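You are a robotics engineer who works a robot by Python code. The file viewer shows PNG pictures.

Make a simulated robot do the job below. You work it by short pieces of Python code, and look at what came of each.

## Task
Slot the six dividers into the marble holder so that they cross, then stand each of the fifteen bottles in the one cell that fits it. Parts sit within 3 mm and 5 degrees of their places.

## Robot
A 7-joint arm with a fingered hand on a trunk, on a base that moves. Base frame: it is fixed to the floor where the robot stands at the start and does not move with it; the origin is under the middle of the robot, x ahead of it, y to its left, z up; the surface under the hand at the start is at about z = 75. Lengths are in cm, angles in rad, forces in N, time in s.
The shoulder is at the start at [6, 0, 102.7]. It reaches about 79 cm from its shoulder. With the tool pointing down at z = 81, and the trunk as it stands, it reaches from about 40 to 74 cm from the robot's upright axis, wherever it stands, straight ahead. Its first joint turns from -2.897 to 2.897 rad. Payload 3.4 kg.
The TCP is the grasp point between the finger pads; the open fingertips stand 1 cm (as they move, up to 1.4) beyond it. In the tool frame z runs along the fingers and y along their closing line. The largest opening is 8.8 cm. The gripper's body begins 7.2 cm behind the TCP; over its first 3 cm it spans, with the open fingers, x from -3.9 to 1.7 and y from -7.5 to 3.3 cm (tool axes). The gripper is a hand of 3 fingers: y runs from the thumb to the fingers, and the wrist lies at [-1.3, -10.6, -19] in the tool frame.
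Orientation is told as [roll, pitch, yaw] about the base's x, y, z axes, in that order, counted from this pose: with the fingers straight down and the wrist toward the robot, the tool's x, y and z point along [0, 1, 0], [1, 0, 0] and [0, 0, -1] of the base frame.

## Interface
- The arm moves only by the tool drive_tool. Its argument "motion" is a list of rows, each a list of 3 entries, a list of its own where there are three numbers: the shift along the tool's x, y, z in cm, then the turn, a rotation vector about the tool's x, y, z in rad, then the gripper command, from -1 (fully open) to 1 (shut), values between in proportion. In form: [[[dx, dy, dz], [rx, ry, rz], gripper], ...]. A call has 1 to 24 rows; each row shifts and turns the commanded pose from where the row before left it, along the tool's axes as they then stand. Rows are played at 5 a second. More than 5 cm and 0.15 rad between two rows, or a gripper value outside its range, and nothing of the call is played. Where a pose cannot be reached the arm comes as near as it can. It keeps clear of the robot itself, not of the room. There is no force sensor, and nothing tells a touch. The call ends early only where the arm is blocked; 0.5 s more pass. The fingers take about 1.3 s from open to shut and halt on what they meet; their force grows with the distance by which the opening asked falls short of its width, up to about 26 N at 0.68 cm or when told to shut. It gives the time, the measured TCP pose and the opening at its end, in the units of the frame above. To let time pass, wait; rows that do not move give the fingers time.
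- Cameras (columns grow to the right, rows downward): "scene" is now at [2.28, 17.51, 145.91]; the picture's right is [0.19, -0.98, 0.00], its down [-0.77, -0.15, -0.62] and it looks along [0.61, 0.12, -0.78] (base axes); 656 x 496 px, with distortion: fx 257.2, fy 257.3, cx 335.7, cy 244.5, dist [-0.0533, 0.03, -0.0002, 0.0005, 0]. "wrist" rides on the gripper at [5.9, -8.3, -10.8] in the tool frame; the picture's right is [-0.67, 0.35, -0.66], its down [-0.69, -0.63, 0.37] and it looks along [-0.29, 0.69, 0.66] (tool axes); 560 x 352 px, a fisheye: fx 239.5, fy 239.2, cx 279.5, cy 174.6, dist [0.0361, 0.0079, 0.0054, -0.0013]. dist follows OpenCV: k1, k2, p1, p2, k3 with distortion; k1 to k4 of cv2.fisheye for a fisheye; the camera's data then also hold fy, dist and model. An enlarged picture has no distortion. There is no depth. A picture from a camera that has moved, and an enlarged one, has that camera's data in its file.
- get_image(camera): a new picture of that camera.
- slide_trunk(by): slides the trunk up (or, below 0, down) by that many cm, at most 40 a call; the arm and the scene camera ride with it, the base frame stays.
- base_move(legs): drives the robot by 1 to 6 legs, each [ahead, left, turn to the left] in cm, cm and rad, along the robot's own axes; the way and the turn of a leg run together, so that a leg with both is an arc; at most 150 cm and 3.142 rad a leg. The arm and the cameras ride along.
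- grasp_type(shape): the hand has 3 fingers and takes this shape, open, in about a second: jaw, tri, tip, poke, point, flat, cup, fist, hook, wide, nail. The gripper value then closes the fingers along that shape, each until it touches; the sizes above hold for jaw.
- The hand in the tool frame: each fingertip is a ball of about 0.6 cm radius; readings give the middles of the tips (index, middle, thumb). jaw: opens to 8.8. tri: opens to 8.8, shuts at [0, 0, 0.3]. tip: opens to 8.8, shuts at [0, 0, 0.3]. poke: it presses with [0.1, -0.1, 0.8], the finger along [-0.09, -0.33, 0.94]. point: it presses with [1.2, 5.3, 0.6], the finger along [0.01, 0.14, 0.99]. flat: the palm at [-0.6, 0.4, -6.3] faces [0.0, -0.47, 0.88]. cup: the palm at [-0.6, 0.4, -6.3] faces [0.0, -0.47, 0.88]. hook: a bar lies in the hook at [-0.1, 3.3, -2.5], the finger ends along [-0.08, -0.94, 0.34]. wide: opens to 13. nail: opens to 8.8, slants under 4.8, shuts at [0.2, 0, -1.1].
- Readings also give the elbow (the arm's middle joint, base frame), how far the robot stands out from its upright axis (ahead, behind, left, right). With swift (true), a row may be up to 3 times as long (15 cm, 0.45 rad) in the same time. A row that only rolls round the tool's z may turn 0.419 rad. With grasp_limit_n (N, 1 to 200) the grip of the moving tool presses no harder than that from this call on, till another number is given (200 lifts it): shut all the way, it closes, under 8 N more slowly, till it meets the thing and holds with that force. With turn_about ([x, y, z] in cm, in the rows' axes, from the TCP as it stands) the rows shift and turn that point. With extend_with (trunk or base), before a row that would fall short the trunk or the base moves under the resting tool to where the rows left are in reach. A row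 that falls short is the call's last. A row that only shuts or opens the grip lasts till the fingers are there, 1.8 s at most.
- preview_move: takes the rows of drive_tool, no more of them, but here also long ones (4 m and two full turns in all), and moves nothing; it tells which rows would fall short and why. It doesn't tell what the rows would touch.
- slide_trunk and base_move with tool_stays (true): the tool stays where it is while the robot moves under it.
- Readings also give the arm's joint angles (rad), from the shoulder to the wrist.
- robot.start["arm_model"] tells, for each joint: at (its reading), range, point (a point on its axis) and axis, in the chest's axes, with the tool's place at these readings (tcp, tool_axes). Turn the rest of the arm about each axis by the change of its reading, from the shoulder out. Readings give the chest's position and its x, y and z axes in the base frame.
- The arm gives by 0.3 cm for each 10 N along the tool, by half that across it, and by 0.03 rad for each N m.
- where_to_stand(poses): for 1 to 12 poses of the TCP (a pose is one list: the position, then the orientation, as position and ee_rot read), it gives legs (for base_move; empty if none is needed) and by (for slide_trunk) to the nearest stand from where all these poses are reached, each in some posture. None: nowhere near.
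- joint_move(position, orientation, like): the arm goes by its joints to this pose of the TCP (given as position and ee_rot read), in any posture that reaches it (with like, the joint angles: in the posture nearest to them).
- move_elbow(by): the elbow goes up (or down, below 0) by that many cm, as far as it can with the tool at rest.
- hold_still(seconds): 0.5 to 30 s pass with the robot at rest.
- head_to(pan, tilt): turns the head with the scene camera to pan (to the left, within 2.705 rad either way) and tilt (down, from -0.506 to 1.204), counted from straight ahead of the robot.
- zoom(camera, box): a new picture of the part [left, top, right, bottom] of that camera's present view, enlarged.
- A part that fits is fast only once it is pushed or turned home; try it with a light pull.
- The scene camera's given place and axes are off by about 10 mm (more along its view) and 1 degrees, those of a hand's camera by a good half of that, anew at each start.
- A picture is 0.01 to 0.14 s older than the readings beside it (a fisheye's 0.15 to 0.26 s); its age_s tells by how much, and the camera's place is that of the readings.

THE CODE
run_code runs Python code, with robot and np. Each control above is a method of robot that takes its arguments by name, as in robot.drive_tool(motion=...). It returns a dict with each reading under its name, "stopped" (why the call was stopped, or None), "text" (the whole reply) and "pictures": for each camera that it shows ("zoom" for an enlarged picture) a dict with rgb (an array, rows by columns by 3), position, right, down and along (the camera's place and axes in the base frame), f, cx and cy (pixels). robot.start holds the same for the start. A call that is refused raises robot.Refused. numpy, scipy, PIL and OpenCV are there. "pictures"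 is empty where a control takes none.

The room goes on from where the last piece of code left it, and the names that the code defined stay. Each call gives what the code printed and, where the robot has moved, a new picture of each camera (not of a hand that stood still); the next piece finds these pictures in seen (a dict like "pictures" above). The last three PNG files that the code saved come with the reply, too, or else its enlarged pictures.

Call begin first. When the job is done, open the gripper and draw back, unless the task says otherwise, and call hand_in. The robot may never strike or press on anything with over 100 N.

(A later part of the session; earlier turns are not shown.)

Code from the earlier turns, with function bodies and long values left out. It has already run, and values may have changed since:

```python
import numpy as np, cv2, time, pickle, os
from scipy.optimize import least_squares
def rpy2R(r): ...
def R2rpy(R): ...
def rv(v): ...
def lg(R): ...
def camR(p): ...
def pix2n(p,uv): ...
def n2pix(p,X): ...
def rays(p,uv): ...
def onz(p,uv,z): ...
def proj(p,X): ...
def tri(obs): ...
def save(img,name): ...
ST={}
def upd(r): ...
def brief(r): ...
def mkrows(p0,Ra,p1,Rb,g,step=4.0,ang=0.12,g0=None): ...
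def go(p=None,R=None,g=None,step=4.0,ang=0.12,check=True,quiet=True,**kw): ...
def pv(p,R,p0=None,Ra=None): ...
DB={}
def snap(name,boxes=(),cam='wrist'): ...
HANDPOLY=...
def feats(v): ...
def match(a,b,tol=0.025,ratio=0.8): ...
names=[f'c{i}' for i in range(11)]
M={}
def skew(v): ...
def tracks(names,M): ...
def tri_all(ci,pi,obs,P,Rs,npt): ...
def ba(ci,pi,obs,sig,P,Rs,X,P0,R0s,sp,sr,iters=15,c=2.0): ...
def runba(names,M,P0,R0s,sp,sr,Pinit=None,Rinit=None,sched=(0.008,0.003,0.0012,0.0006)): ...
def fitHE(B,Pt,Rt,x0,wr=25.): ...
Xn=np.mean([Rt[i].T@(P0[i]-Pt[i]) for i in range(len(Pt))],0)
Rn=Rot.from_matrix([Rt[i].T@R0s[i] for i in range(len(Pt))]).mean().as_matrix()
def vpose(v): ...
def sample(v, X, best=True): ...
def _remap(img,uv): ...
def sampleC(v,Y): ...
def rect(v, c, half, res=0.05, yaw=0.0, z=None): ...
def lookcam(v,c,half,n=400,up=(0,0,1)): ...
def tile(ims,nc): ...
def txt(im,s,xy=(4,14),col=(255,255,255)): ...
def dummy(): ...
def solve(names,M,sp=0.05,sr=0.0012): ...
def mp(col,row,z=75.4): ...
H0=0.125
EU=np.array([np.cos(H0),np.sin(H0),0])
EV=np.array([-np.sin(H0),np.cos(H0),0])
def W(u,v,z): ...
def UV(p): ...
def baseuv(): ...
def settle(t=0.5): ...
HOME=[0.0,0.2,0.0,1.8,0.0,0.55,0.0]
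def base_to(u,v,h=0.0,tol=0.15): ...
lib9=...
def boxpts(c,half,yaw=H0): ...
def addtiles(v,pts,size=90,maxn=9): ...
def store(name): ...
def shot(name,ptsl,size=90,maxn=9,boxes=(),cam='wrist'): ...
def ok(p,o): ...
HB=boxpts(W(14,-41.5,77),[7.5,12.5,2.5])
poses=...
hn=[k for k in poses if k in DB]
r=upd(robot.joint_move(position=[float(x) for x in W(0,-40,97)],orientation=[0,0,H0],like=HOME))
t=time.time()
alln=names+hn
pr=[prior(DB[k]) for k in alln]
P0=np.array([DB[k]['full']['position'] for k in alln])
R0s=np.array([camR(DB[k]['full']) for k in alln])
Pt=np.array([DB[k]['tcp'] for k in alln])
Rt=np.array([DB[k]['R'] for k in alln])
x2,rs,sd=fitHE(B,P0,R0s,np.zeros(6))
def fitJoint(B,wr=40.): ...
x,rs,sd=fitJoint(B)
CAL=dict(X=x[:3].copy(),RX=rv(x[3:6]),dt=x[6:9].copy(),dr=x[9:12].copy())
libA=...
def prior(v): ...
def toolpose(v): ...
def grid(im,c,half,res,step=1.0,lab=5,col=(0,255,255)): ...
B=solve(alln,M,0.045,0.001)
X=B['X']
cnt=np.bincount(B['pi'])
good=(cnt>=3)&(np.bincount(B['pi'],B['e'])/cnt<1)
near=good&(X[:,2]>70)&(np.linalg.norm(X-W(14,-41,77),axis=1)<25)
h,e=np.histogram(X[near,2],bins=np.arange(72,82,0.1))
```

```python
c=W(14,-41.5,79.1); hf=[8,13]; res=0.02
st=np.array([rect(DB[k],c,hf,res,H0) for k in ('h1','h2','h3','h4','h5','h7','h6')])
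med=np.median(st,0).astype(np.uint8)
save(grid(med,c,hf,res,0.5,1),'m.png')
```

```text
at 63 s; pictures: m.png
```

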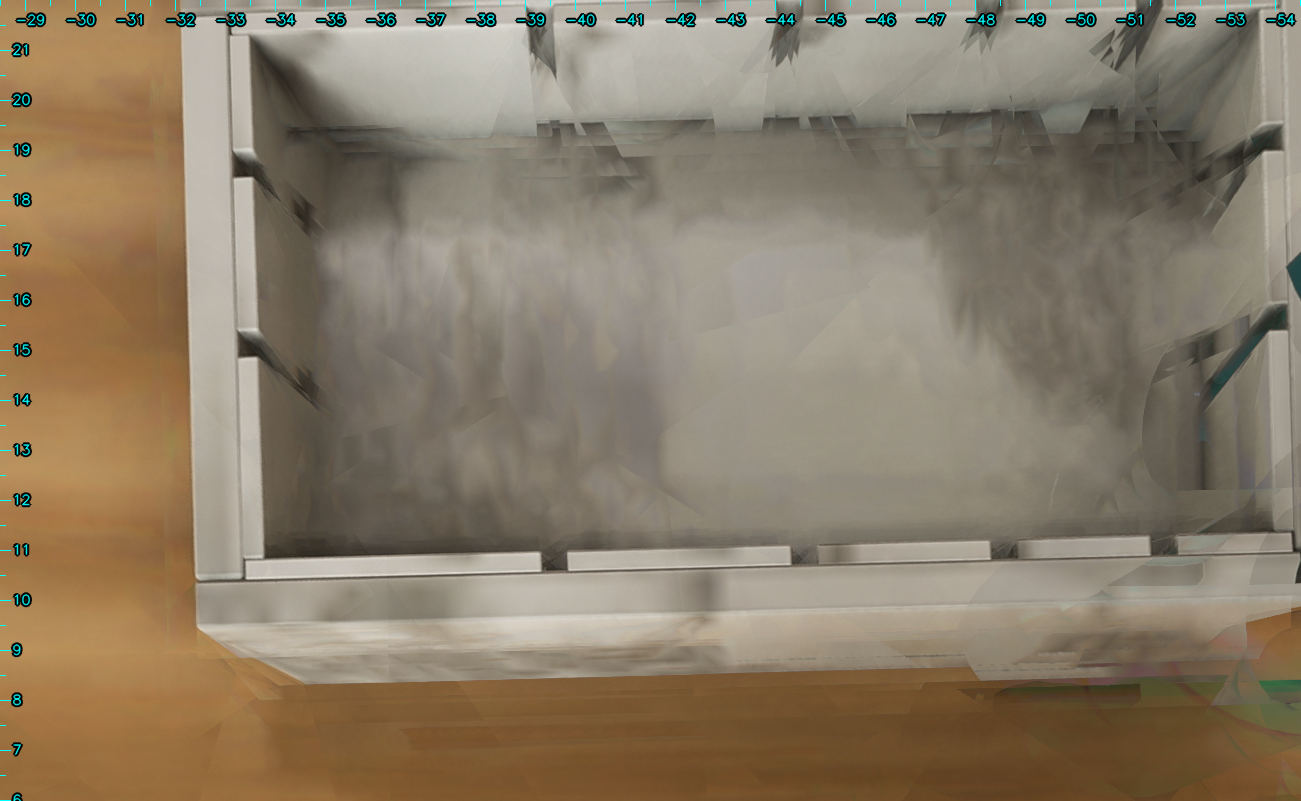

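```python
HY=H0+0.0255; HC=W(16.42,-43.68,0)
def Hf(a,b,z): return HC+a*np.array([np.cos(HY),np.sin(HY),0])+b*np.array([-np.sin(HY),np.cos(HY),0])+np.array([0,0,z])
def grid0(im,half,res,step=0.5,lab=1,col=(0,255,255),off=(0,0)):
    im=np.ascontiguousarray(im).copy(); hx,hy=np.broadcast_to(half,(2,)); cu,cv_=off
    for u in np.arange(np.ceil((cu-hx)/step),np.floor((cu+hx)/step)+1)*step:
        y=int(round((cu+hx-u)/res)); big=abs(u/lab-round(u/lab))<1e-6
        cv2.line(im,(0,y),(10 if big else 5,y),col,1)
        if big: im=txt(im,f'{u:g}',(12,y+4),col)
    for v in np.arange(np.ceil((cv_-hy)/step),np.floor((cv_+hy)/step)+1)*step:
        x=int(round((cv_+hy-v)/res)); big=abs(v/lab-round(v/lab))<1e-6
        cv2.line(im,(x,0),(x,10 if big else 5),col,1)
        if big: im=txt(im,f'{v:g}',(x-10,24),col)
    return im
hf=[7.5,12.5]; res=0.02
st=np.array([rect(DB[k],Hf(0,0,79.1),hf,res,HY) for k in ('h1','h2','h3','h4','h5','h7','h6')])
med=np.median(st,0).astype(np.uint8)
save(grid0(med,hf,res),'m.png')
```

```text
at 63 s; pictures: m.png
```

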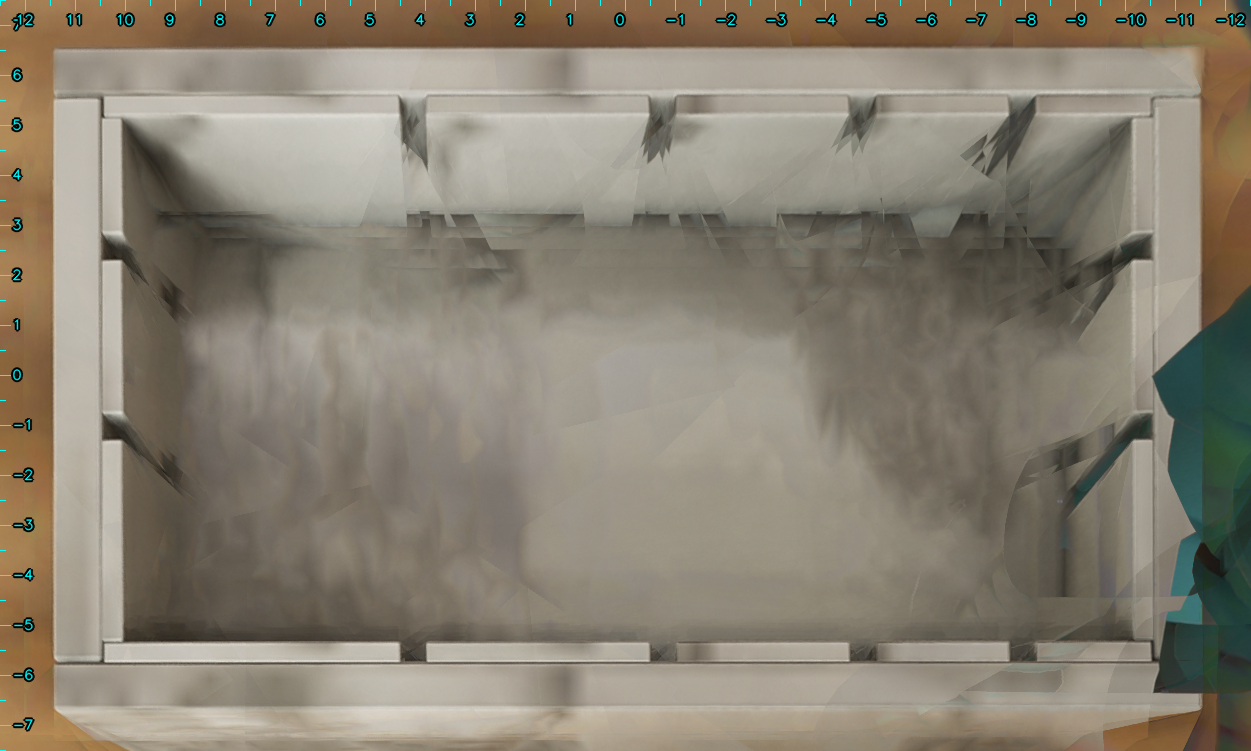

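```python
HC=Hf(-0.08,-0.06,0)
Q1=lookcam(DB['c6'],W(2,1,78),30,(1200,800)); Q2=lookcam(DB['c9'],W(2,1,78),27,(1200,800))
save(Q1['rgb'],'q1.png'); save(Q2['rgb'],'q2.png')
```

```text
at 63 s; pictures: q1.png, q2.png
```

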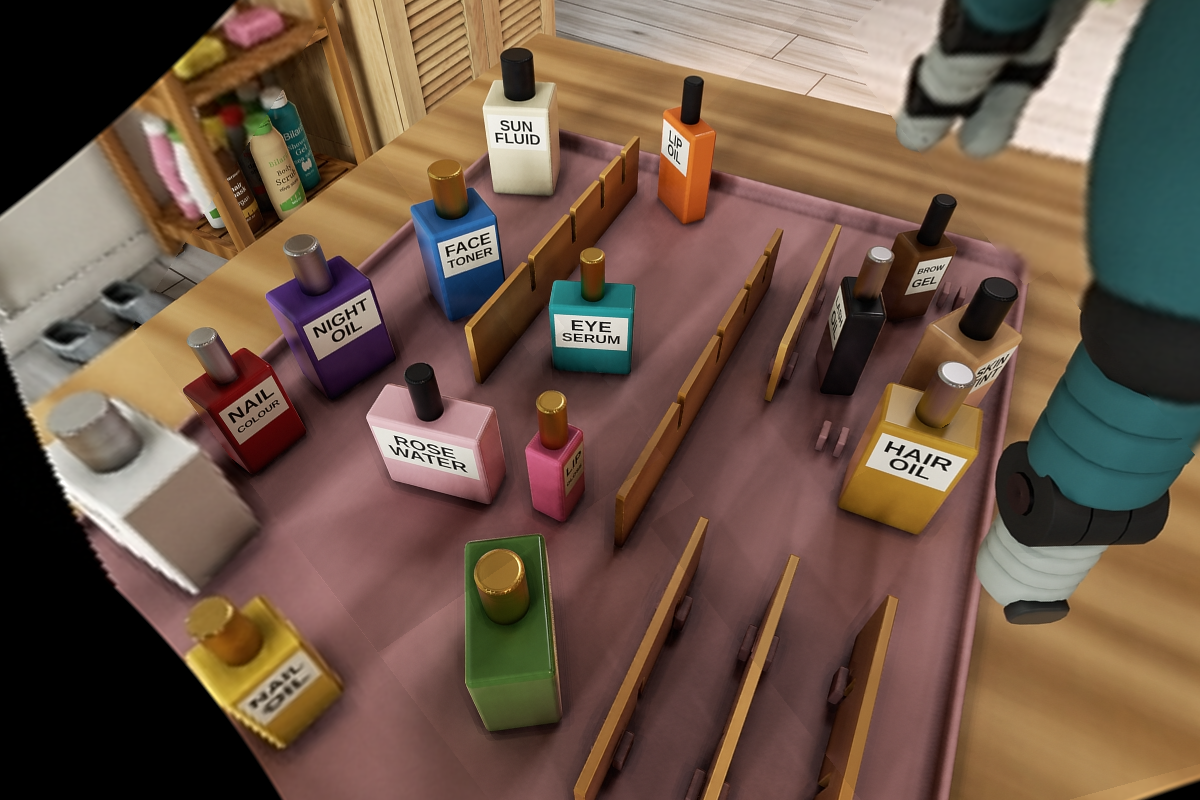

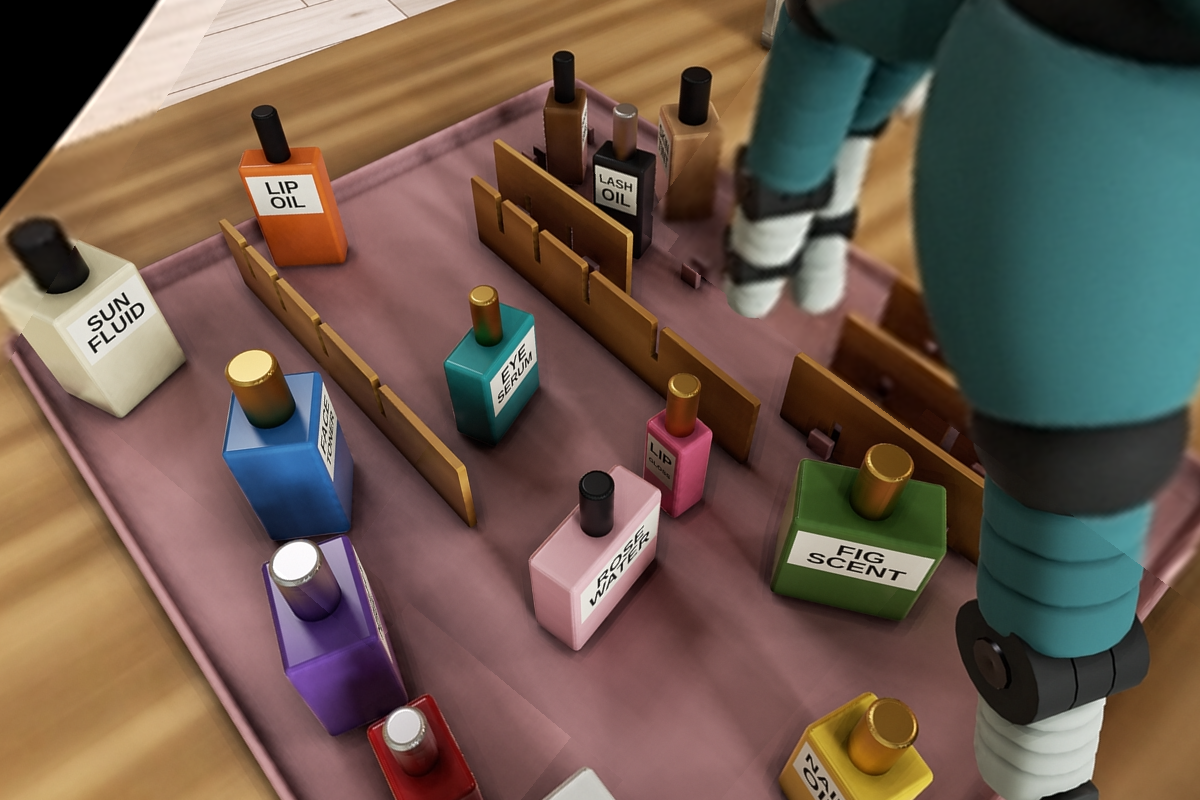

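```python
cl={'sun':((517,54),(36,234)),'lipoil':((694,80),(265,112)),'toner':((445,169),(252,367)),'night':((301,245),(296,562)),'nailcol':((203,338),(405,729)),
'eye':((593,256),(484,295)),'rose':((419,373),(597,483)),'gloss':((551,401),(684,384)),'fig':((499,571),(889,461)),'nailoil':((211,614),(892,720)),
'brow':((945,201),(564,56)),'lash':((881,254),(626,109)),'skin':((1000,289),(697,74)),
'L1far':((637,137),(224,221)),'L1near':((468,328),(464,468)),'L2far':((779,229),(476,177)),'L2near':((620,497),(757,403)),'S1far':((838,225),(499,141)),'S1near':((773,378),(629,233)),'S2far':((704,518),(801,354))}
PT={}
for k,(a,b) in cl.items():
    X,e=tri([(Q1,a),(Q2,b)]); PT[k]=UV(X); print(k,PT[k],np.round(e,2))
for k,a,b in (('L1bot',(481,382),(472,527)),('L2bot',(619,547),(748,463)),('S1bot',(769,400),(629,295))): print(k,UV(tri([(Q1,a),(Q2,b)])[0]))
Q3=lookcam(DB['c0'],W(-4,2,78),28,(1100,750)); save(Q3['rgb'],'q3.png')
```

```text
sun [19.922 16.713 84.569] [0.07 0.07]
lipoil [22.067  5.313 84.629] [0.02 0.02]
toner [ 7.296 13.081 84.387] [0.02 0.02]
night [-0.785 15.563 84.073] [0. 0.]
nailcol [-6.977 15.641 83.293] [0.01 0.01]
eye [ 6.293  3.682 82.953] [0. 0.]
rose [-4.096  6.216 83.227] [0.01 0.01]
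gloss [-2.652  0.717 83.019] [0.01 0.01]
fig [-10.082  -1.813  83.71 ] [0.02 0.02]
nailoil [-15.601   5.241  83.789] [0.01 0.01]
brow [ 18.934 -10.637  83.176] [0.02 0.02]
lash [11.595 -8.776 84.101] [0.02 0.02]
skin [ 11.987 -14.088  83.862] [0.02 0.02]
L1far [22.276  9.055 79.801] [0.02 0.02]
L1near [ 1.564  8.355 79.913] [0.01 0.01]
L2far [16.887 -2.839 79.941] [0.01 0.01]
L2near [-3.567 -2.98  79.832] [0.01 0.01]
S1far [18.852 -5.756 79.941] [0.04 0.04]
S1near [ 7.692 -6.241 79.081] [0.89 0.89]
S2far [-2.901 -6.46  79.913] [0.02 0.02]
L1bot [ 1.801  8.481 75.363]
L2bot [-3.698 -3.07  75.617]
S1bot [ 8.096 -6.198 75.61 ]
at 63 s; pictures: q3.png
```

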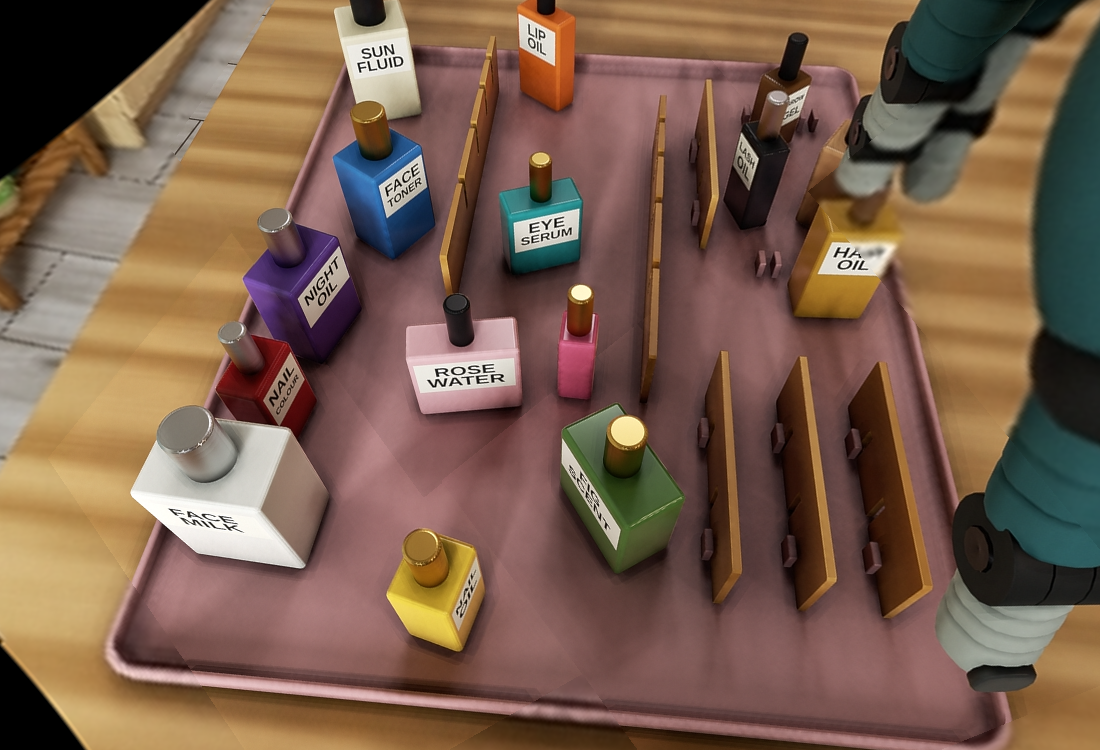

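```python
Q4=lookcam(DB['h0'],W(10,-12,80),10,(500,400))
PT['milk']=UV(tri([(Q3,(186,428)),(Q1,(78,411))])[0])
Q5=lookcam(DB['c6'],W(6,-13,80),10,(500,400))
PT['hair']=UV(onz(Q1,[(955,375)],84.3)[0])
print(PT['milk'],PT['hair'])
BN=['milk','sun','toner','night','nailcol','fig','rose','eye','hair','skin','nailoil','lipoil','lash','brow','gloss']
def inview(v,X,margin=0):
    p,R=vpose(v); uv=n2pix(v['full'],(X-p)@R)[0]
    if not(5<uv[0]<555 and 5<uv[1]<347): return False
    return cv2.pointPolygonTest(HANDPOLY,(float(uv[0]),float(uv[1])),True)<-margin
ims=[]
for k in BN:
    u,v_,z=PT[k]; c=W(u,v_,z-2.5)
    vs=[n for n in alln if inview(DB[n],c,10)]
    vs.sort(key=lambda n:np.linalg.norm((vpose(DB[n])[0]-c)[:2])); vs=vs[:5]
    im=np.median([rect(DB[n],c,3.6,0.03,H0) for n in vs],0).astype(np.uint8)
    ims.append(txt(im,k))
save(tile(ims,5),'m.png'); save(np.hstack([Q4['rgb'],Q5['rgb']]),'q.png')
```

```text
[-12.58   14.754  84.917] [  5.147 -13.186  84.3  ]
at 63 s; pictures: m.png, q.png
```

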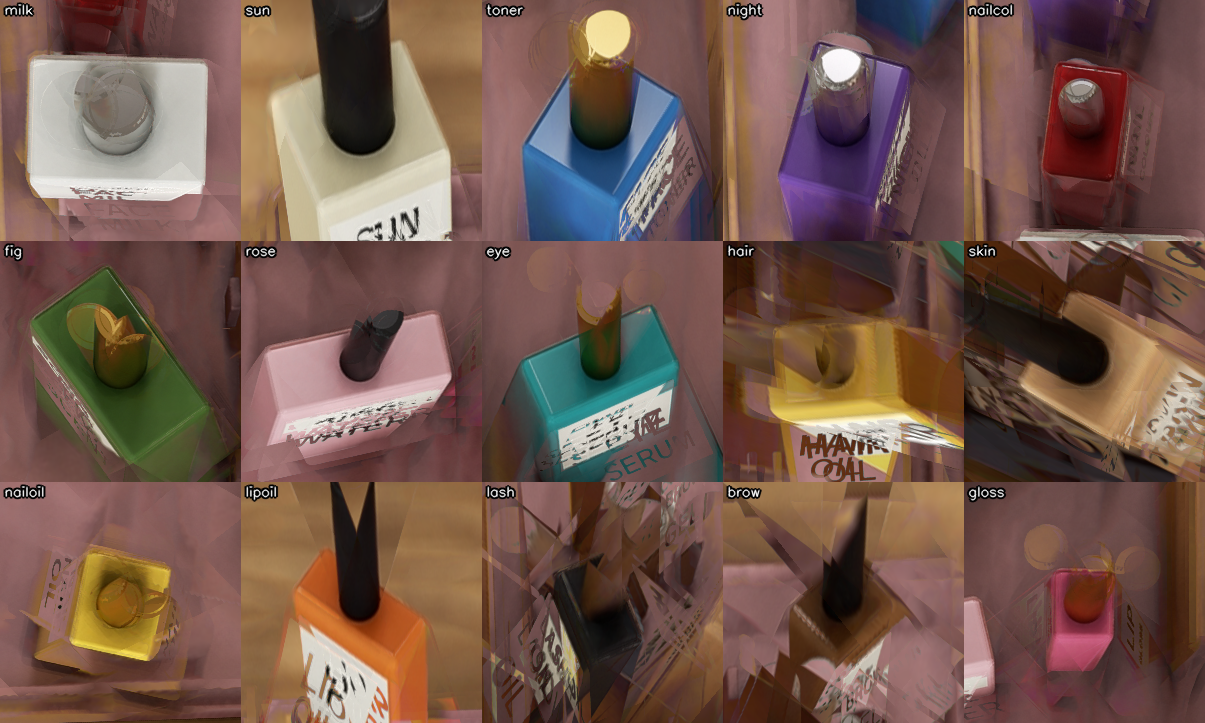

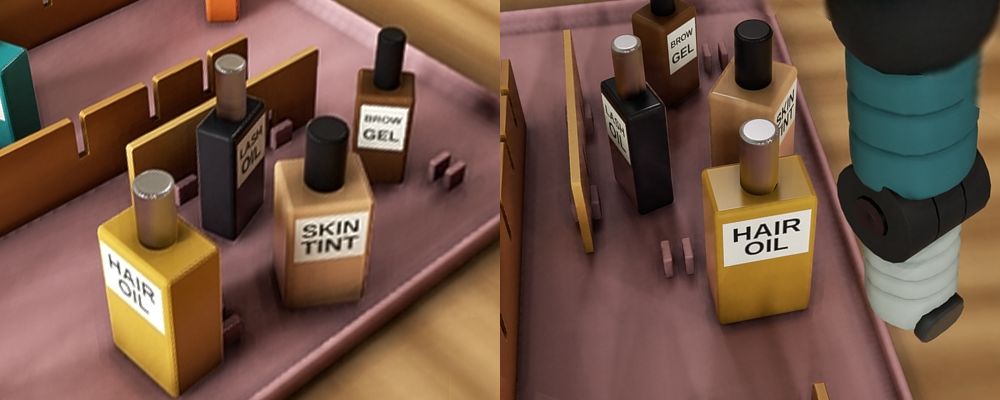

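```python
libB = r'''
from scipy.ndimage import gaussian_filter1d
def unit(a): return a/np.linalg.norm(a,axis=-1,keepdims=True)
def box_samples(c,R,h,r,cam,ns=8,sil=True,skip=()):
    # rounded box; returns X,n,T,valid
    Xs=[];Ns=[];Ts=[];Vs=[]; hi=np.array(h)-r; cl=(cam-c)@R
    for ax in range(3):
        a,b=(ax+1)%3,(ax+2)%3; m=ns[ax] if hasattr(ns,'__len__') else ns
        t=np.linspace(-1,1,m)*max(hi[ax]-0.25,0.01)
        for sa in(-1,1):
            for sb in(-1,1):
                P=np.zeros((m,3)); P[:,ax]=t; P[:,a]=sa*hi[a]; P[:,b]=sb*hi[b]
                d=unit(cl-P); fa=d[:,a]*sa; fb=d[:,b]*sb; T=np.zeros((m,3)); T[:,ax]=1
                n=unit(np.cross(T,d)); o=np.zeros(3); o[a]=sa;o[b]=sb; n*=np.sign(n@o+1e-12)[:,None]
                issil=(fa*fb<0)
                X=P+r*n; val=issil.copy()
                if not sil:
                    cr=(fa>0.12)&(fb>0.12); X[cr]=P[cr]+r*o/np.sqrt(2); val|=cr
                for (k,s) in skip:
                    if (k==a and s==sa) or (k==b and s==sb): val[:]=False
                Xs.append(c+X@R.T);Ns.append(n@R.T);Ts.append(T@R.T);Vs.append(val)
    return [np.concatenate(q) for q in(Xs,Ns,Ts,Vs)]
def cap_samples(c,R,rc,h,cam,bev=0.12):
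    cl=(cam-c)@R; Xs=[];Ns=[];Ts=[]
    az=np.arctan2(cl[1],cl[0]); D=np.hypot(cl[0],cl[1]); da=np.arccos(min(rc/D,0.99))
    for s in(-1,1):
        for z in np.linspace(0.3,h-0.35,6):
            n=np.array([np.cos(az+s*da),np.sin(az+s*da),0]); Xs.append(n*rc+[0,0,z]);Ns.append(n);Ts.append([0,0,1.])
    for a in az+np.pi+np.linspace(-1.0,1.0,6):
        e=np.array([np.cos(a),np.sin(a),0]); T=np.array([-e[1],e[0],0]); P=e*(rc-bev)+[0,0,h-bev]; n=unit(np.cross(T,cl-P)); n*=np.sign(n@(e+[0,0,1]))
        Xs.append(P+bev*n);Ns.append(n);Ts.append(T)
    for a in az+np.linspace(-0.9,0.9,4):
        e=np.array([np.cos(a),np.sin(a),0]); T=np.array([-e[1],e[0],0]); P=e*rc; n=unit(np.cross(T,cl-P)); n*=np.sign(n@e)
        Xs.append(P);Ns.append(n);Ts.append(T)
    return [c+np.array(Xs)@R.T,np.array(Ns)@R.T,np.array(Ts)@R.T,np.ones(len(Xs),bool)]
def hits(cam,X,box,pad=0.05,eps=0.0):
    c,R,h=box; o=(cam-c)@R; d=(X-cam)@R; h=np.array(h)+pad
    with np.errstate(all='ignore'):
        t1=(-h-o)/d; t2=(h-o)/d
    lo=np.minimum(t1,t2).max(1); hi=np.maximum(t1,t2).min(1)
    return (lo<hi)&(hi>0)&(lo<1-eps/np.linalg.norm(d,axis=1))
def bottle_boxes(b):
    c,R=b['c'],b['R']
    return [(c+R[:,2]*b['H']/2,R,[b['L']/2,b['W']/2,b['H']/2]),(c+R[:,2]*(b['H']+b['hc']/2),R,[b['rc']*.9,b['rc']*.9,b['hc']/2])]
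def bottle_samples(b,cam,ns=8):
    c,R=b['c'],b['R']
    A=box_samples(c+R[:,2]*b['H']/2,R,[b['L']/2,b['W']/2,b['H']/2],b.get('r',0.15),cam,ns)
    A[3]&=~hits(cam,A[0],bottle_boxes(b)[1],0.2)
    C=cap_samples(c+R[:,2]*b['H'],R,b['rc'],b['hc'],cam)
    return [np.concatenate([a,d]) for a,d in zip(A,C)]
def handmask(v,X,margin=2):
    if v['cam']!='wrist': return np.zeros(len(X),bool)
    p,R=vpose(v); uv=n2pix(v['full'],(X-p)@R); polys=v.get('polys',[HANDPOLY])
    return np.array([any(cv2.pointPolygonTest(P,(float(a),float(b)),True)>-margin for P in polys) or not(2<a<557 and 2<b<349) for a,b in uv])
def measure(v,X,n,T,s,along=0.12,blur=0.02,step=0.01):
    o=np.arange(-s-3*blur,s+3*blur+1e-9,step); tt=np.linspace(-along,along,5)
    P=X[:,None,None]+o[None,:,None,None]*n[:,None,None]+tt[None,None,:,None]*T[:,None,None]
    I=sample(v,P).astype(float).mean(2)
    G=np.linalg.norm(gaussian_filter1d(I,blur/step,axis=1,order=1),axis=2)*(blur/step)*2.5
    pk=(G[:,1:-1]>=G[:,:-2])&(G[:,1:-1]>G[:,2:])&(np.abs(o[1:-1])<=s)
    sc=np.where(pk,np.minimum(G[:,1:-1],60)**0.7*np.exp(-0.5*(o[1:-1]/(0.7*s))**2),0); j=sc.argmax(1)+1; i=np.arange(len(X))
    a,b,c=G[i,j-1],G[i,j],G[i,j+1]; off=o[j]+step*0.5*(a-c)/np.minimum(a-2*b+c,-1e-9)
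    return off,np.where(sc.max(1)>0,b,0)
def efit(fun,x0,views,occ=(),sched=(0.4,0.25,0.15,0.1,0.07),prior_sd=None,gmin=10,xp=None,weights=None):
    x=np.array(x0,float); xp=x.copy() if xp is None else np.array(xp,float); sd=np.full(len(x),1.0) if prior_sd is None else np.array(prior_sd,float)
    for s in sched:
        Js=[];rs=[];ws=[];info=[]
        for iv,v in enumerate(views):
            cam=vpose(v)[0]; X,n,T,val=fun(x,cam,v); val=val.copy()
            for bx in occ: val&=~hits(cam,X,bx,0.08,0.3)
            idx=np.nonzero(val)[0]
            if len(idx): idx=idx[~handmask(v,X[idx])]
            if len(idx)==0: continue
            off,g=measure(v,X[idx],n[idx],T[idx],s,blur=max(0.02,s/8)); k=g>gmin; idx,off,g=idx[k],off[k],g[k]
            J=np.zeros((len(idx),len(x)))
            for j in range(len(x)):
                if sd[j]<1e-5: continue
                d=np.zeros(len(x)); d[j]=1e-4; J[:,j]=((fun(x+d,cam,v)[0][idx]-X[idx])*n[idx]).sum(1)/1e-4
            J[np.abs(J).max(1)>200]=0
            Js.append(J);rs.append(off);ws.append(np.minimum(g/40,1)*(1 if weights is None else weights[iv])); info.append((v,X[idx],X[idx]+off[:,None]*n[idx]))
        J=np.vstack(Js);r=np.concatenate(rs);w0=np.concatenate(ws); dx=np.zeros(len(x)); sg=0.04
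        for it in range(8):
            e=r-J@dx; w=w0/(1+(e/(s/4))**2)**1.5/sg**2
            H=J.T@(J*w[:,None])+np.diag(1/np.maximum(sd,1e-6)**2)
            dx=np.linalg.solve(H,J.T@(w*r)-(x-xp)/np.maximum(sd,1e-6)**2)
        x+=dx
    e=r-J@dx
    return x,dict(n=len(e),inl=float((np.abs(e)<0.04).mean()),mad=float(np.median(np.abs(e))),sd=np.sqrt(np.diag(np.linalg.inv(H))),info=info)
def drawbox(q,box,col=(0,255,0)):
    c,R,h=box; s=np.array([[a,b,d] for a in(-1,1) for b in(-1,1) for d in(-1,1)]); uv=proj(q,c+(s*h)@R.T); im=q['rgb']=np.ascontiguousarray(q['rgb'])
    for i in range(8):
        for j in range(i):
            if np.abs(s[i]-s[j]).sum()==2: cv2.line(im,tuple(np.round(uv[i]*16).astype(int).tolist()),tuple(np.round(uv[j]*16).astype(int).tolist()),col,1,cv2.LINE_AA,4)
def drawpts(q,X,col=(0,255,0),r=1):
    im=q['rgb']=np.ascontiguousarray(q['rgb'])
    if len(X):
        for a in proj(q,X):
            if np.abs(a).max()<1e4: cv2.circle(im,tuple(np.round(a*16).astype(int).tolist()),int(r*16),col,-1,cv2.LINE_AA,4)
def Rz(a): return rv([0,0,a])
def yawof(R): return float(np.arctan2(R[1,0],R[0,0]))
'''
open('lib.py','a').write(libB); exec(libB)
# long axis direction (in table frame, degrees from +u toward +v), L, W, cap radius
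init={'milk':(88,5.3,3.8,1.15),'sun':(111,4.3,3.8,1.05),'toner':(137,3.8,3.3,0.95),'night':(163,4.3,2.9,0.82),'nailcol':(173,3.3,2.1,0.6),'fig':(35,5.3,2.9,0.82),'rose':(102,5.3,2.1,0.6),'eye':(112,4.3,2.1,0.6),
'hair':(95,3.8,2.5,0.7),'skin':(150,3.3,2.9,0.82),'nailoil':(168,2.9,2.5,0.7),'lipoil':(48,3.8,1.7,0.55),'lash':(30,2.9,1.7,0.55),'brow':(138,2.5,2.1,0.6),'gloss':(178,2.1,1.7,0.55)}
PT['hair']=UV(tri([(Q4,(153,183)),(Q5,(257,130))])[0]); print(PT['hair'])
BT={}
for k,(a,L,Wd,rc) in init.items():
    u,v_,z=PT[k]; BT[k]=dict(c=W(u,v_,75.55),R=Rz(H0+np.radians(a)),L=L,W=Wd,H=z-2.5-75.55,hc=2.5,rc=rc)
def dbox(pa,pb,z0=75.55,Hh=4.35,t=0.4):
    A=W(pa[0],pa[1],0);Bq=W(pb[0],pb[1],0); d=Bq-A
    return ((A+Bq)/2+[0,0,z0+Hh/2],Rz(np.arctan2(d[1],d[0])),np.array([np.linalg.norm(d)/2,t/2,Hh/2]))
DV={'L1':dbox((1.5,8.4),(22.3,9.05)),'L2':dbox((-3.75,-3.0),(17.0,-2.84)),'S1':dbox((7.9,-6.2),(18.9,-5.76))}
for k,(a,b) in {'S2':((735,578),(724,352)),'S3':((831,583),(804,357)),'S4':((928,589),(883,363))}.items():
    P=UV(onz(Q3,[a,b],79.9)); print(k,P); DV[k]=dbox(P[0],P[1])
def occs(ex): return [bx for k,b in BT.items() if k!=ex for bx in bottle_boxes(b)]+[d for k,d in DV.items() if k!=ex]
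def fitbottle_full(k,views,sched=(0.35,0.2,0.12,0.08)):
    b=BT[k]
    def mk(x): return dict(c=x[:3],R=Rz(x[3]),L=x[4],W=x[5],H=x[6]-x[2],hc=x[7]-x[6],rc=x[8])
    x0=np.r_[b['c'],yawof(b['R']),b['L'],b['W'],b['c'][2]+b['H'],b['c'][2]+b['H']+b['hc'],b['rc']]
    x,inf=efit(lambda x,cam,v:bottle_samples(mk(x),cam),x0,views,occs(k),sched,[.3,.3,.1,.2,.3,.3,.3,.2,.1])
    return mk(x),inf
t=time.time()
for k in BN:
    c=BT[k]['c']+[0,0,4]; vs=[DB[n] for n in alln if inview(DB[n],c,5)]
    b,inf=fitbottle_full(k,vs); BT[k]=b
    print(f"{k:8s}",UV(b['c']),'yaw %.1f L %.2f W %.2f top %.2f cap %.2f rc %.2f'%(np.degrees(yawof(b['R'])-H0)%180,b['L'],b['W'],b['c'][2]+b['H'],b['c'][2]+b['H']+b['hc'],b['rc']),len(vs),inf['n'],round(inf['inl'],2),round(inf['mad'],3))
print(time.time()-t)
```

```text
[  4.861 -13.088  84.7  ]
S2 [[-14.14   -6.733  79.9  ]
 [ -2.936  -6.444  79.9  ]]
S3 [[-13.888 -10.551  79.9  ]
 [ -2.776 -10.296  79.9  ]]
S4 [[-13.674 -14.372  79.9  ]
 [ -2.682 -14.056  79.9  ]]
milk     [-12.57   14.854  75.559] yaw 88.6 L 5.37 W 3.90 top 82.30 cap 84.89 rc 1.05 10 606 0.9 0.009
sun      [19.906 16.751 75.533] yaw 112.4 L 4.39 W 3.85 top 82.07 cap 84.66 rc 1.04 10 613 0.96 0.007
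toner    [ 7.286 13.12  75.55 ] yaw 148.5 L 3.86 W 3.34 top 81.88 cap 84.48 rc 0.91 11 616 0.98 0.009
night    [-0.802 15.58  75.551] yaw 164.6 L 4.35 W 2.97 top 81.57 cap 84.17 rc 0.81 11 577 0.96 0.01
nailcol  [-6.999 15.637 75.545] yaw 172.4 L 3.37 W 2.17 top 80.84 cap 83.47 rc 0.62 11 581 0.92 0.01
fig      [-10.104  -1.799  75.537] yaw 35.6 L 5.38 W 2.98 top 81.12 cap 83.78 rc 0.81 10 621 0.92 0.012
rose     [-4.094  6.266 75.529] yaw 102.6 L 5.38 W 2.19 top 80.68 cap 83.25 rc 0.60 11 710 0.95 0.007
eye      [ 6.283  3.744 75.51 ] yaw 113.9 L 4.37 W 2.12 top 80.49 cap 83.00 rc 0.61 12 639 0.92 0.01
hair     [  4.769 -13.148  75.507] yaw 94.7 L 3.89 W 2.67 top 82.24 cap 84.86 rc 0.71 7 317 0.75 0.013
skin     [ 12.019 -14.058  75.577] yaw 149.8 L 3.38 W 2.96 top 81.37 cap 83.92 rc 0.80 7 314 0.79 0.015
nailoil  [-15.656   5.246  75.582] yaw 167.6 L 3.02 W 2.58 top 81.20 cap 83.77 rc 0.71 11 643 0.93 0.012
lipoil   [22.129  5.377 75.548] yaw 55.4 L 3.88 W 1.69 top 82.09 cap 84.67 rc 0.60 12 680 0.9 0.013
lash     [11.641 -8.753 75.499] yaw 21.5 L 2.99 W 1.74 top 81.46 cap 84.11 rc 0.62 8 371 0.82 0.017
brow     [ 19.039 -10.616  75.49 ] yaw 133.2 L 2.57 W 2.11 top 80.58 cap 83.23 rc 0.60 7 335 0.9 0.012
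gloss    [-2.682  0.721 75.516] yaw 179.3 L 2.15 W 1.78 top 80.51 cap 83.08 rc 0.61 11 581 0.95 0.009
23.87265968322754
at 63 s; pictures: none, as the robot has not moved
```

```python
def fitdiv_full(k,views,sched=(0.3,0.15,0.1,0.07)):
    c,R,h=DV[k]
    def mk(x): return (np.array([x[0],x[1],(x[2]+x[3])/2]),Rz(x[4])@rv([x[7],0,0]),np.array([x[5]/2,x[6]/2,(x[3]-x[2])/2]))
    x0=np.r_[c[:2],c[2]-h[2],c[2]+h[2],yawof(R),2*h[0],2*h[1],0]
    x,inf=efit(lambda x,cam,v:box_samples(*mk(x),0.04,cam,(20,1,8),sil=False),x0,views,occs(k),sched,[.3,.3,.1,.2,.1,.3,.1,.05])
    return mk(x),inf,x
for k in DV:
    vs=[DB[n] for n in alln if inview(DB[n],DV[k][0],-5)]
    DV[k],inf,x=fitdiv_full(k,vs); print(k,UV(DV[k][0]),'z',x[2:4],'yaw %.2f'%np.degrees(x[4]-H0),'L,t,lean',x[5:],inf['n'],round(inf['inl'],2),round(inf['mad'],3))
def vplane(v,box,side=1,res=0.02,m=0.7):
    c,R,h=box; a=np.arange(-h[0]-m,h[0]+m,res); z=np.arange(-h[2]-m,h[2]+m,res)[::-1]
    X=c+side*h[1]*R[:,1]+a[None,:,None]*R[:,0]+z[:,None,None]*R[:,2]
    im=sample(v,X).copy()
    for s in np.arange(np.ceil(a[0]),a[-1]):
        xx=int(round((s-a[0])/res)); cv2.line(im,(xx,0),(xx,10),(0,255,255),1); im=txt(im,f'{s:g}',(xx-6,24),(0,255,255))
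    return im
ims=[txt(vplane(DB['c6'],DV['L1'],-1),'L1',(4,60)),txt(vplane(DB['c9'],DV['L2'],1),'L2',(4,60)),
 np.hstack([txt(vplane(DB['c9'],DV['S2'],1,0.022),'S2',(4,60))[:250,:565],txt(vplane(DB['g1'],DV['S4'],-1,0.022),'S4',(4,60))[:250,:565]]),
 np.hstack([txt(vplane(DB['c8'],DV['S1'],1,0.022),'S1',(4,60))[:250,:565],txt(vplane(DB['c5'],DV['S3'],-1,0.022),'S3',(4,60))[:250,:565]])]
save(tile(ims,1),'m.png')
```

```text
L1 [11.998  8.791 77.695] z [75.514 79.876] yaw 1.86 L,t,lean [20.77   0.406  0.   ] 787 0.97 0.007
L2 [ 6.792 -2.907 77.683] z [75.494 79.872] yaw 0.36 L,t,lean [20.814  0.403  0.   ] 795 0.94 0.007
S1 [13.684 -5.919 77.678] z [75.491 79.865] yaw 1.85 L,t,lean [11.22   0.409 -0.   ] 597 0.88 0.009
S2 [-8.309 -6.624 77.697] z [75.518 79.876] yaw 1.84 L,t,lean [11.141  0.403  0.002] 655 0.93 0.007
S3 [ -8.19  -10.417  77.687] z [75.5   79.873] yaw 1.87 L,t,lean [11.14  0.4  -0.  ] 510 0.91 0.008
S4 [ -8.059 -14.203  77.69 ] z [75.519 79.861] yaw 1.79 L,t,lean [11.142  0.394  0.002] 300 0.88 0.008
at 63 s; pictures: m.png
```

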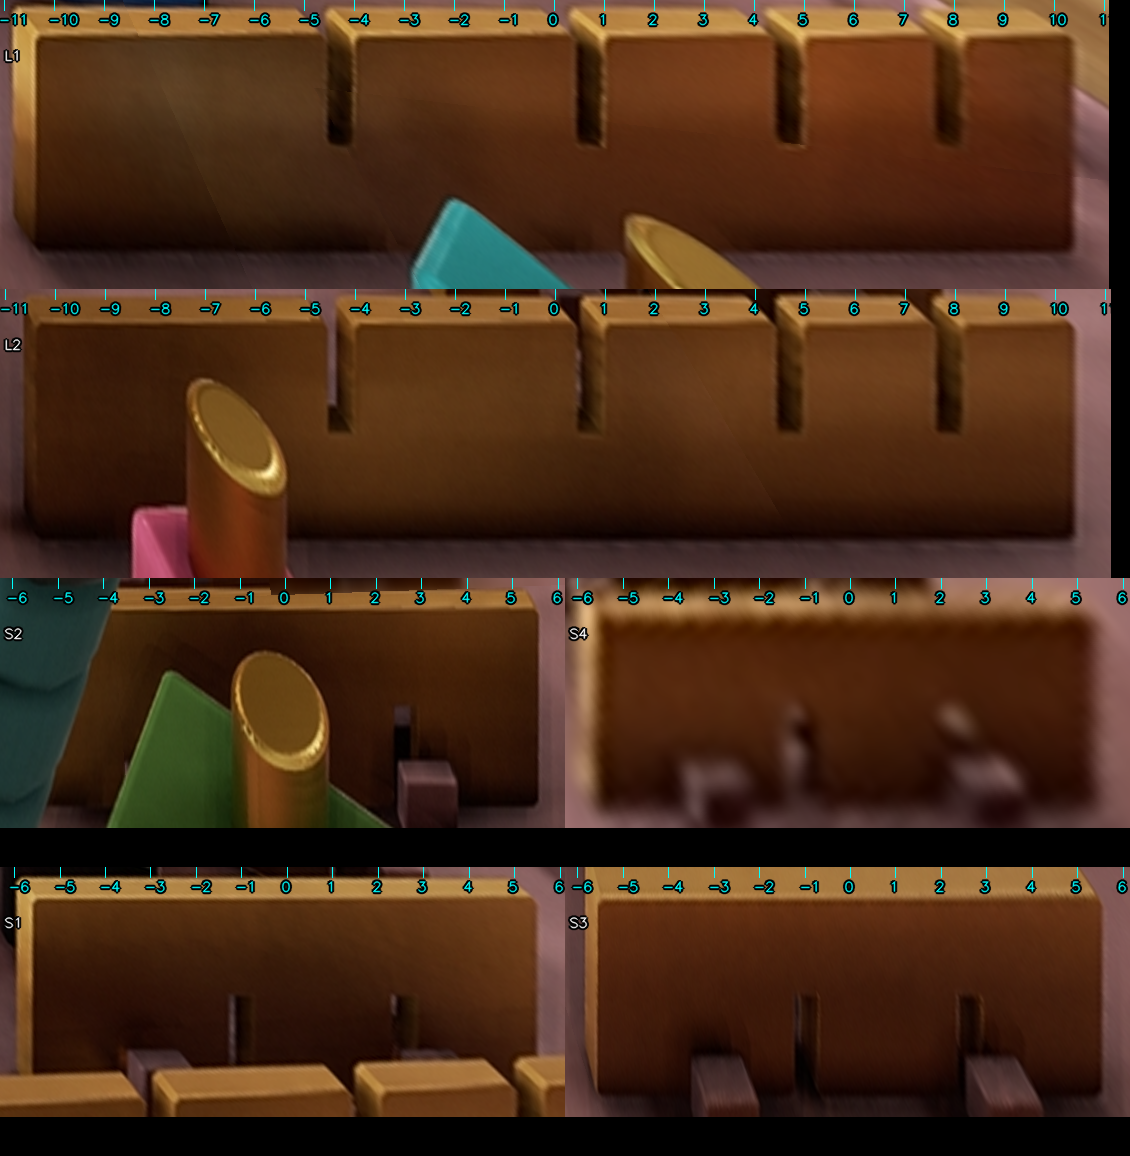

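```python
libC = r'''
def tool(yaw,tilt=0.0,roll=0.0):
    # yaw in the table frame; then tilt about the table's v axis (fingers pointing away from the robot), roll about u
    return rv(EU*roll)@rv(-EV*tilt)@rpy2R([0,0,H0+yaw])
def gval(w): return float(np.clip(1-2*w/8.8,-1,1))
def grip(g,**kw):
    ST['g']=g; r=upd(robot.drive_tool(motion=[[[0,0,0],[0,0,0],float(g)]],**kw)); return r
def jm(p,R,like=None):
    r=upd(robot.joint_move(position=[float(x) for x in p],orientation=[float(x) for x in R2rpy(R)],like=like or HOME)); ST.pop('cp',None)
    if r.get('stopped'): print(r['text']); raise RuntimeError('jm')
    return r
'''
open('lib.py','a').write(libC); exec(libC)
p=W(8,-24,100); R=tool(np.pi/2,0.75)
if ok(p,R):
    go(p,R); 
    ims=[]
    for w in (8.8,3.0,1.2,0.0):
        r=grip(gval(w)); r=settle(); print(w,r['grip_width'],r['fingertips'],r['joint angles'])
        pts=boxpts(ST['p']-6*ST['R'][:,2],[7,7,7])
        v=shot(f'f{w}',[pts],60,4,cam='scene'); vw=snap(f'fw{w}',[[200,120,400,320]])
        c=ST['p']-5*ST['R'][:,2]; a=np.arange(-7.5,7.5,0.03); z=np.arange(-12,2,0.03)
        X=ST['p']+a[None,:,None]*ST['R'][:,1]+z[:,None,None]*ST['R'][:,2]
        im=sample(v,X).copy()
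        for s in range(-7,8): cv2.line(im,(int((s+7.5)/0.03),0),(int((s+7.5)/0.03),466),(0,255,255) if s==0 else (90,90,90),1)
        for s in range(-11,2): cv2.line(im,(0,int((s+12)/0.03)),(499,int((s+12)/0.03)),(0,255,255) if s==0 else (90,90,90),1)
        ims.append(txt(im,str(w)))
    print(ST['R'].T@unit(v['full']['position']-ST['p']))
    save(tile(ims,2),'m.png')
```

```text
8.8 8.75 [[0.49, 4.92, 0.21], [-0.92, 5.03, 0.32], [-0.05, -5.06, 0.03]] [0.51, 0.661, 0.895, 1.487, 0.239, 0.463, -1.946]
3.0 3.08 [[0.44, 2.14, 0.3], [-0.89, 2.16, 0.37], [0.02, -2.18, 0.2]] [0.51, 0.661, 0.895, 1.487, 0.239, 0.463, -1.946]
1.2 1.08 [[0.47, 1.09, 0.44], [-0.91, 1.1, 0.45], [0.03, -1.19, 0.13]] [0.51, 0.661, 0.895, 1.487, 0.239, 0.463, -1.946]
0.0 0.0 [[0.48, -0.16, 0.17], [-1.02, 0.05, 0.21], [-0.13, 0.25, 0.04]] [0.51, 0.661, 0.895, 1.487, 0.239, 0.463, -1.946]
[ 0.201  0.005 -0.98 ]
at 74 s; pictures: scene, wrist, m.png
```

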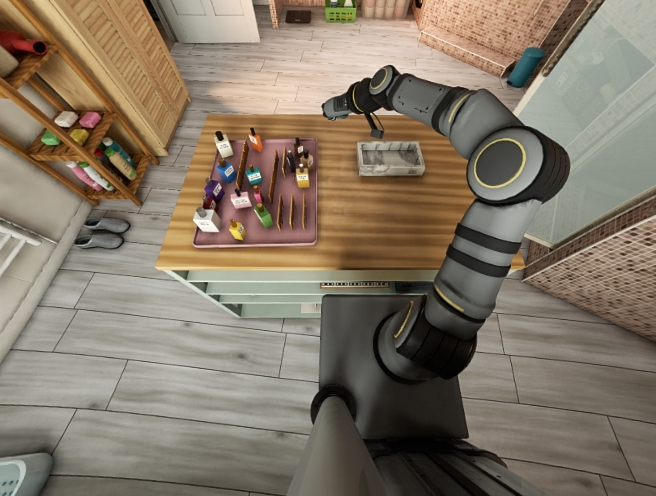

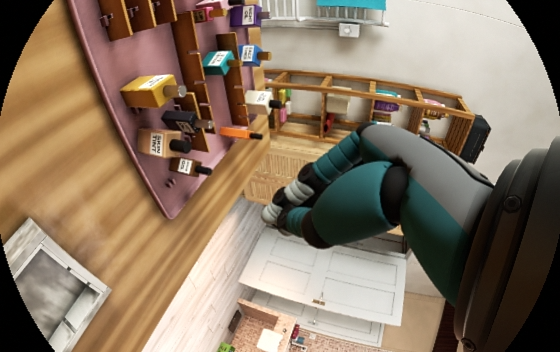

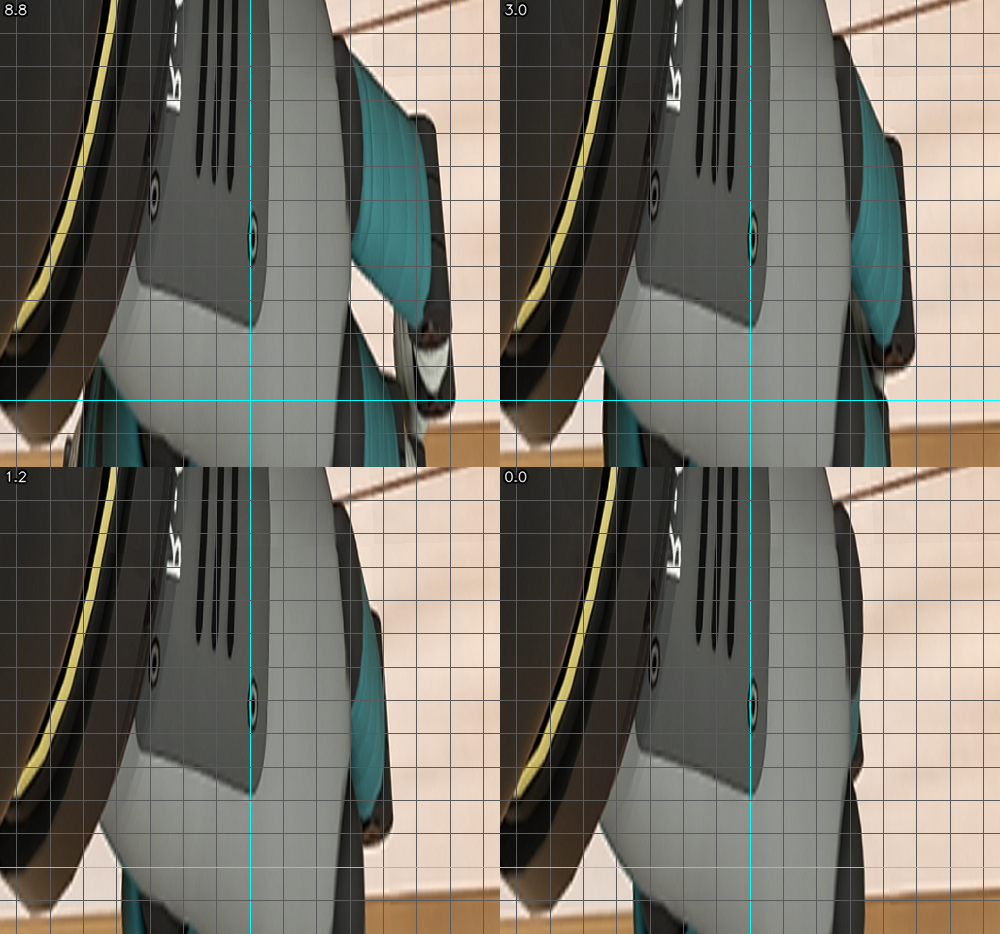

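```python
grip(gval(3)); 
p=W(-14,-26,112); R=tool(np.pi/2,-0.45)
def handviews(ws,tag,axis=1):
    ims=[]
    for w in ws:
        r=grip(gval(w)); r=settle(); print(w,r['grip_width'],r['fingertips'])
        v=shot(f'{tag}{w}',[boxpts(ST['p']-5*ST['R'][:,2],[6,6,6])],60,4,cam='scene'); vw=snap(f'{tag}w{w}',[[200,120,400,320]])
        a=np.arange(-7.5,7.5,0.03); z=np.arange(-12,2,0.03)
        X=ST['p']+a[None,:,None]*ST['R'][:,axis]+z[:,None,None]*ST['R'][:,2]
        im=sample(v,X).copy(); ov=im.copy()
        for s in range(-7,8): cv2.line(ov,(int((s+7.5)/0.03),0),(int((s+7.5)/0.03),466),(0,255,255) if s==0 else (255,255,255),1)
        for s in range(-11,2): cv2.line(ov,(0,int((s+12)/0.03)),(499,int((s+12)/0.03)),(0,255,255) if s==0 else (255,255,255),1)
        im=cv2.addWeighted(im,0.7,ov,0.3,0)
        for f in r['fingertips']: cv2.circle(im,(int((f[axis]+7.5)/0.03),int((f[2]+12)/0.03)),20,(255,0,0),1)
        ims.append(txt(im,tag+str(w)))
    print(ST['R'].T@unit(v['full']['position']-ST['p'])); return ims
if ok(p,R):
    r=go(p,R); print(r['joint angles']); upd(robot.head_to(pan=0,tilt=0.8))
    ims=handviews((3.0,1.2),'jaw')
    r=upd(robot.grasp_type(shape='tip')); print(r['fingertips'])
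    ims+=handviews((3.0,1.2),'tip')
    save(tile(ims,2),'m.png')
```

```text
[0.45, 0.494, 0.796, 1.18, 0.41, 1.761, -1.059]
3.0 2.81 [[0.5, 2.06, 0.33], [-0.84, 2.1, 0.25], [0.01, -2.1, 0.35]]
1.2 1.17 [[0.54, 1.29, 0.27], [-0.88, 1.18, 0.39], [-0.04, -1.33, 0.32]]
[ 0.955  0.042 -0.292]
[[0.05, 4.88, 0.19], [-0.75, -0.31, -3.66], [0.04, -4.88, 0.23]]
3.0 2.77 [[0.03, 2.04, 0.3], [-0.66, -0.29, -3.96], [-0.03, -2.12, 0.3]]
1.2 1.12 [[0.02, 1.25, 0.38], [-0.66, -0.29, -3.96], [0.02, -1.23, 0.17]]
[ 0.955  0.042 -0.292]
at 87 s; pictures: scene, wrist, m.png
```

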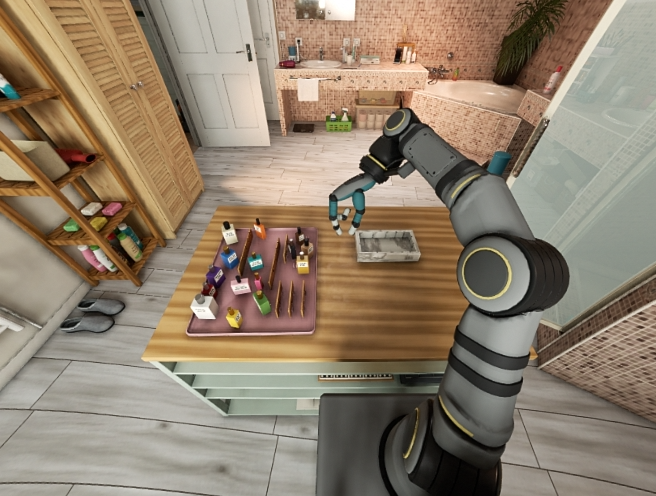

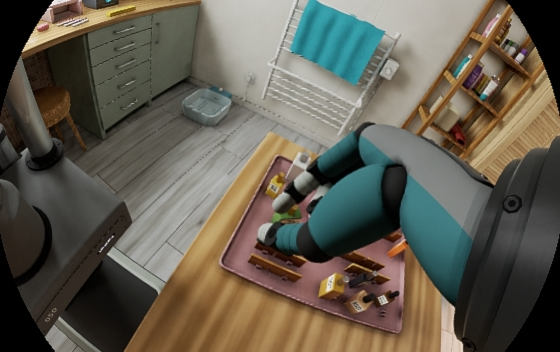

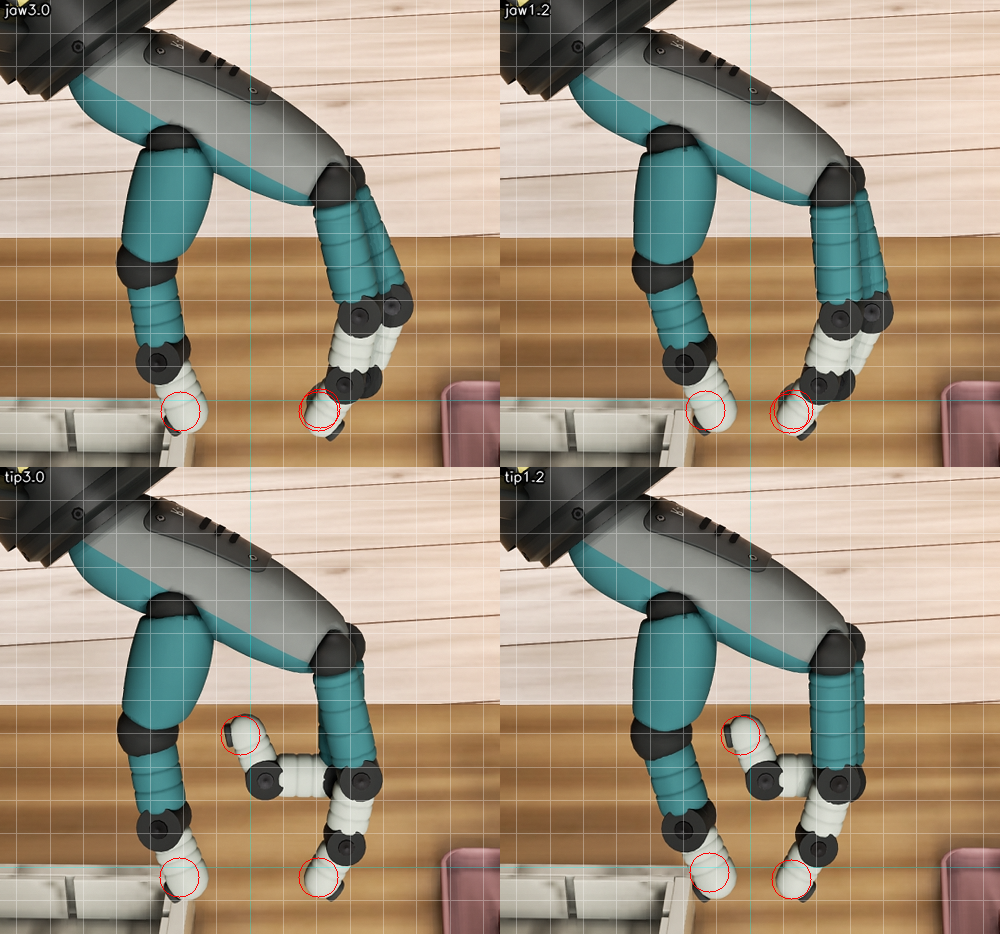

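```python
r=upd(robot.grasp_type(shape='jaw')); ST['g']=-1
p=W(-4,-24,108); R=tool(0.0,-0.55)
if ok(p,R):
    r=go(p,R); print(r['joint angles'])
    ims=handviews((1.2,),'jawx',axis=0)
    v=DB['jawxw1.2']; ims.append(cv2.resize(v['zooms'][0]['rgb'],(466,466)))
    save(tile(ims,2),'m.png')
```

```text
[-0.133, 0.62, 0.354, 0.838, -0.239, 1.623, 0.394]
1.2 1.02 [[0.54, 1.09, 0.42], [-0.88, 1.14, 0.39], [0.02, -1.33, 0.22]]
[ 0.002 -0.991 -0.136]
at 94 s; pictures: scene, wrist, m.png
```

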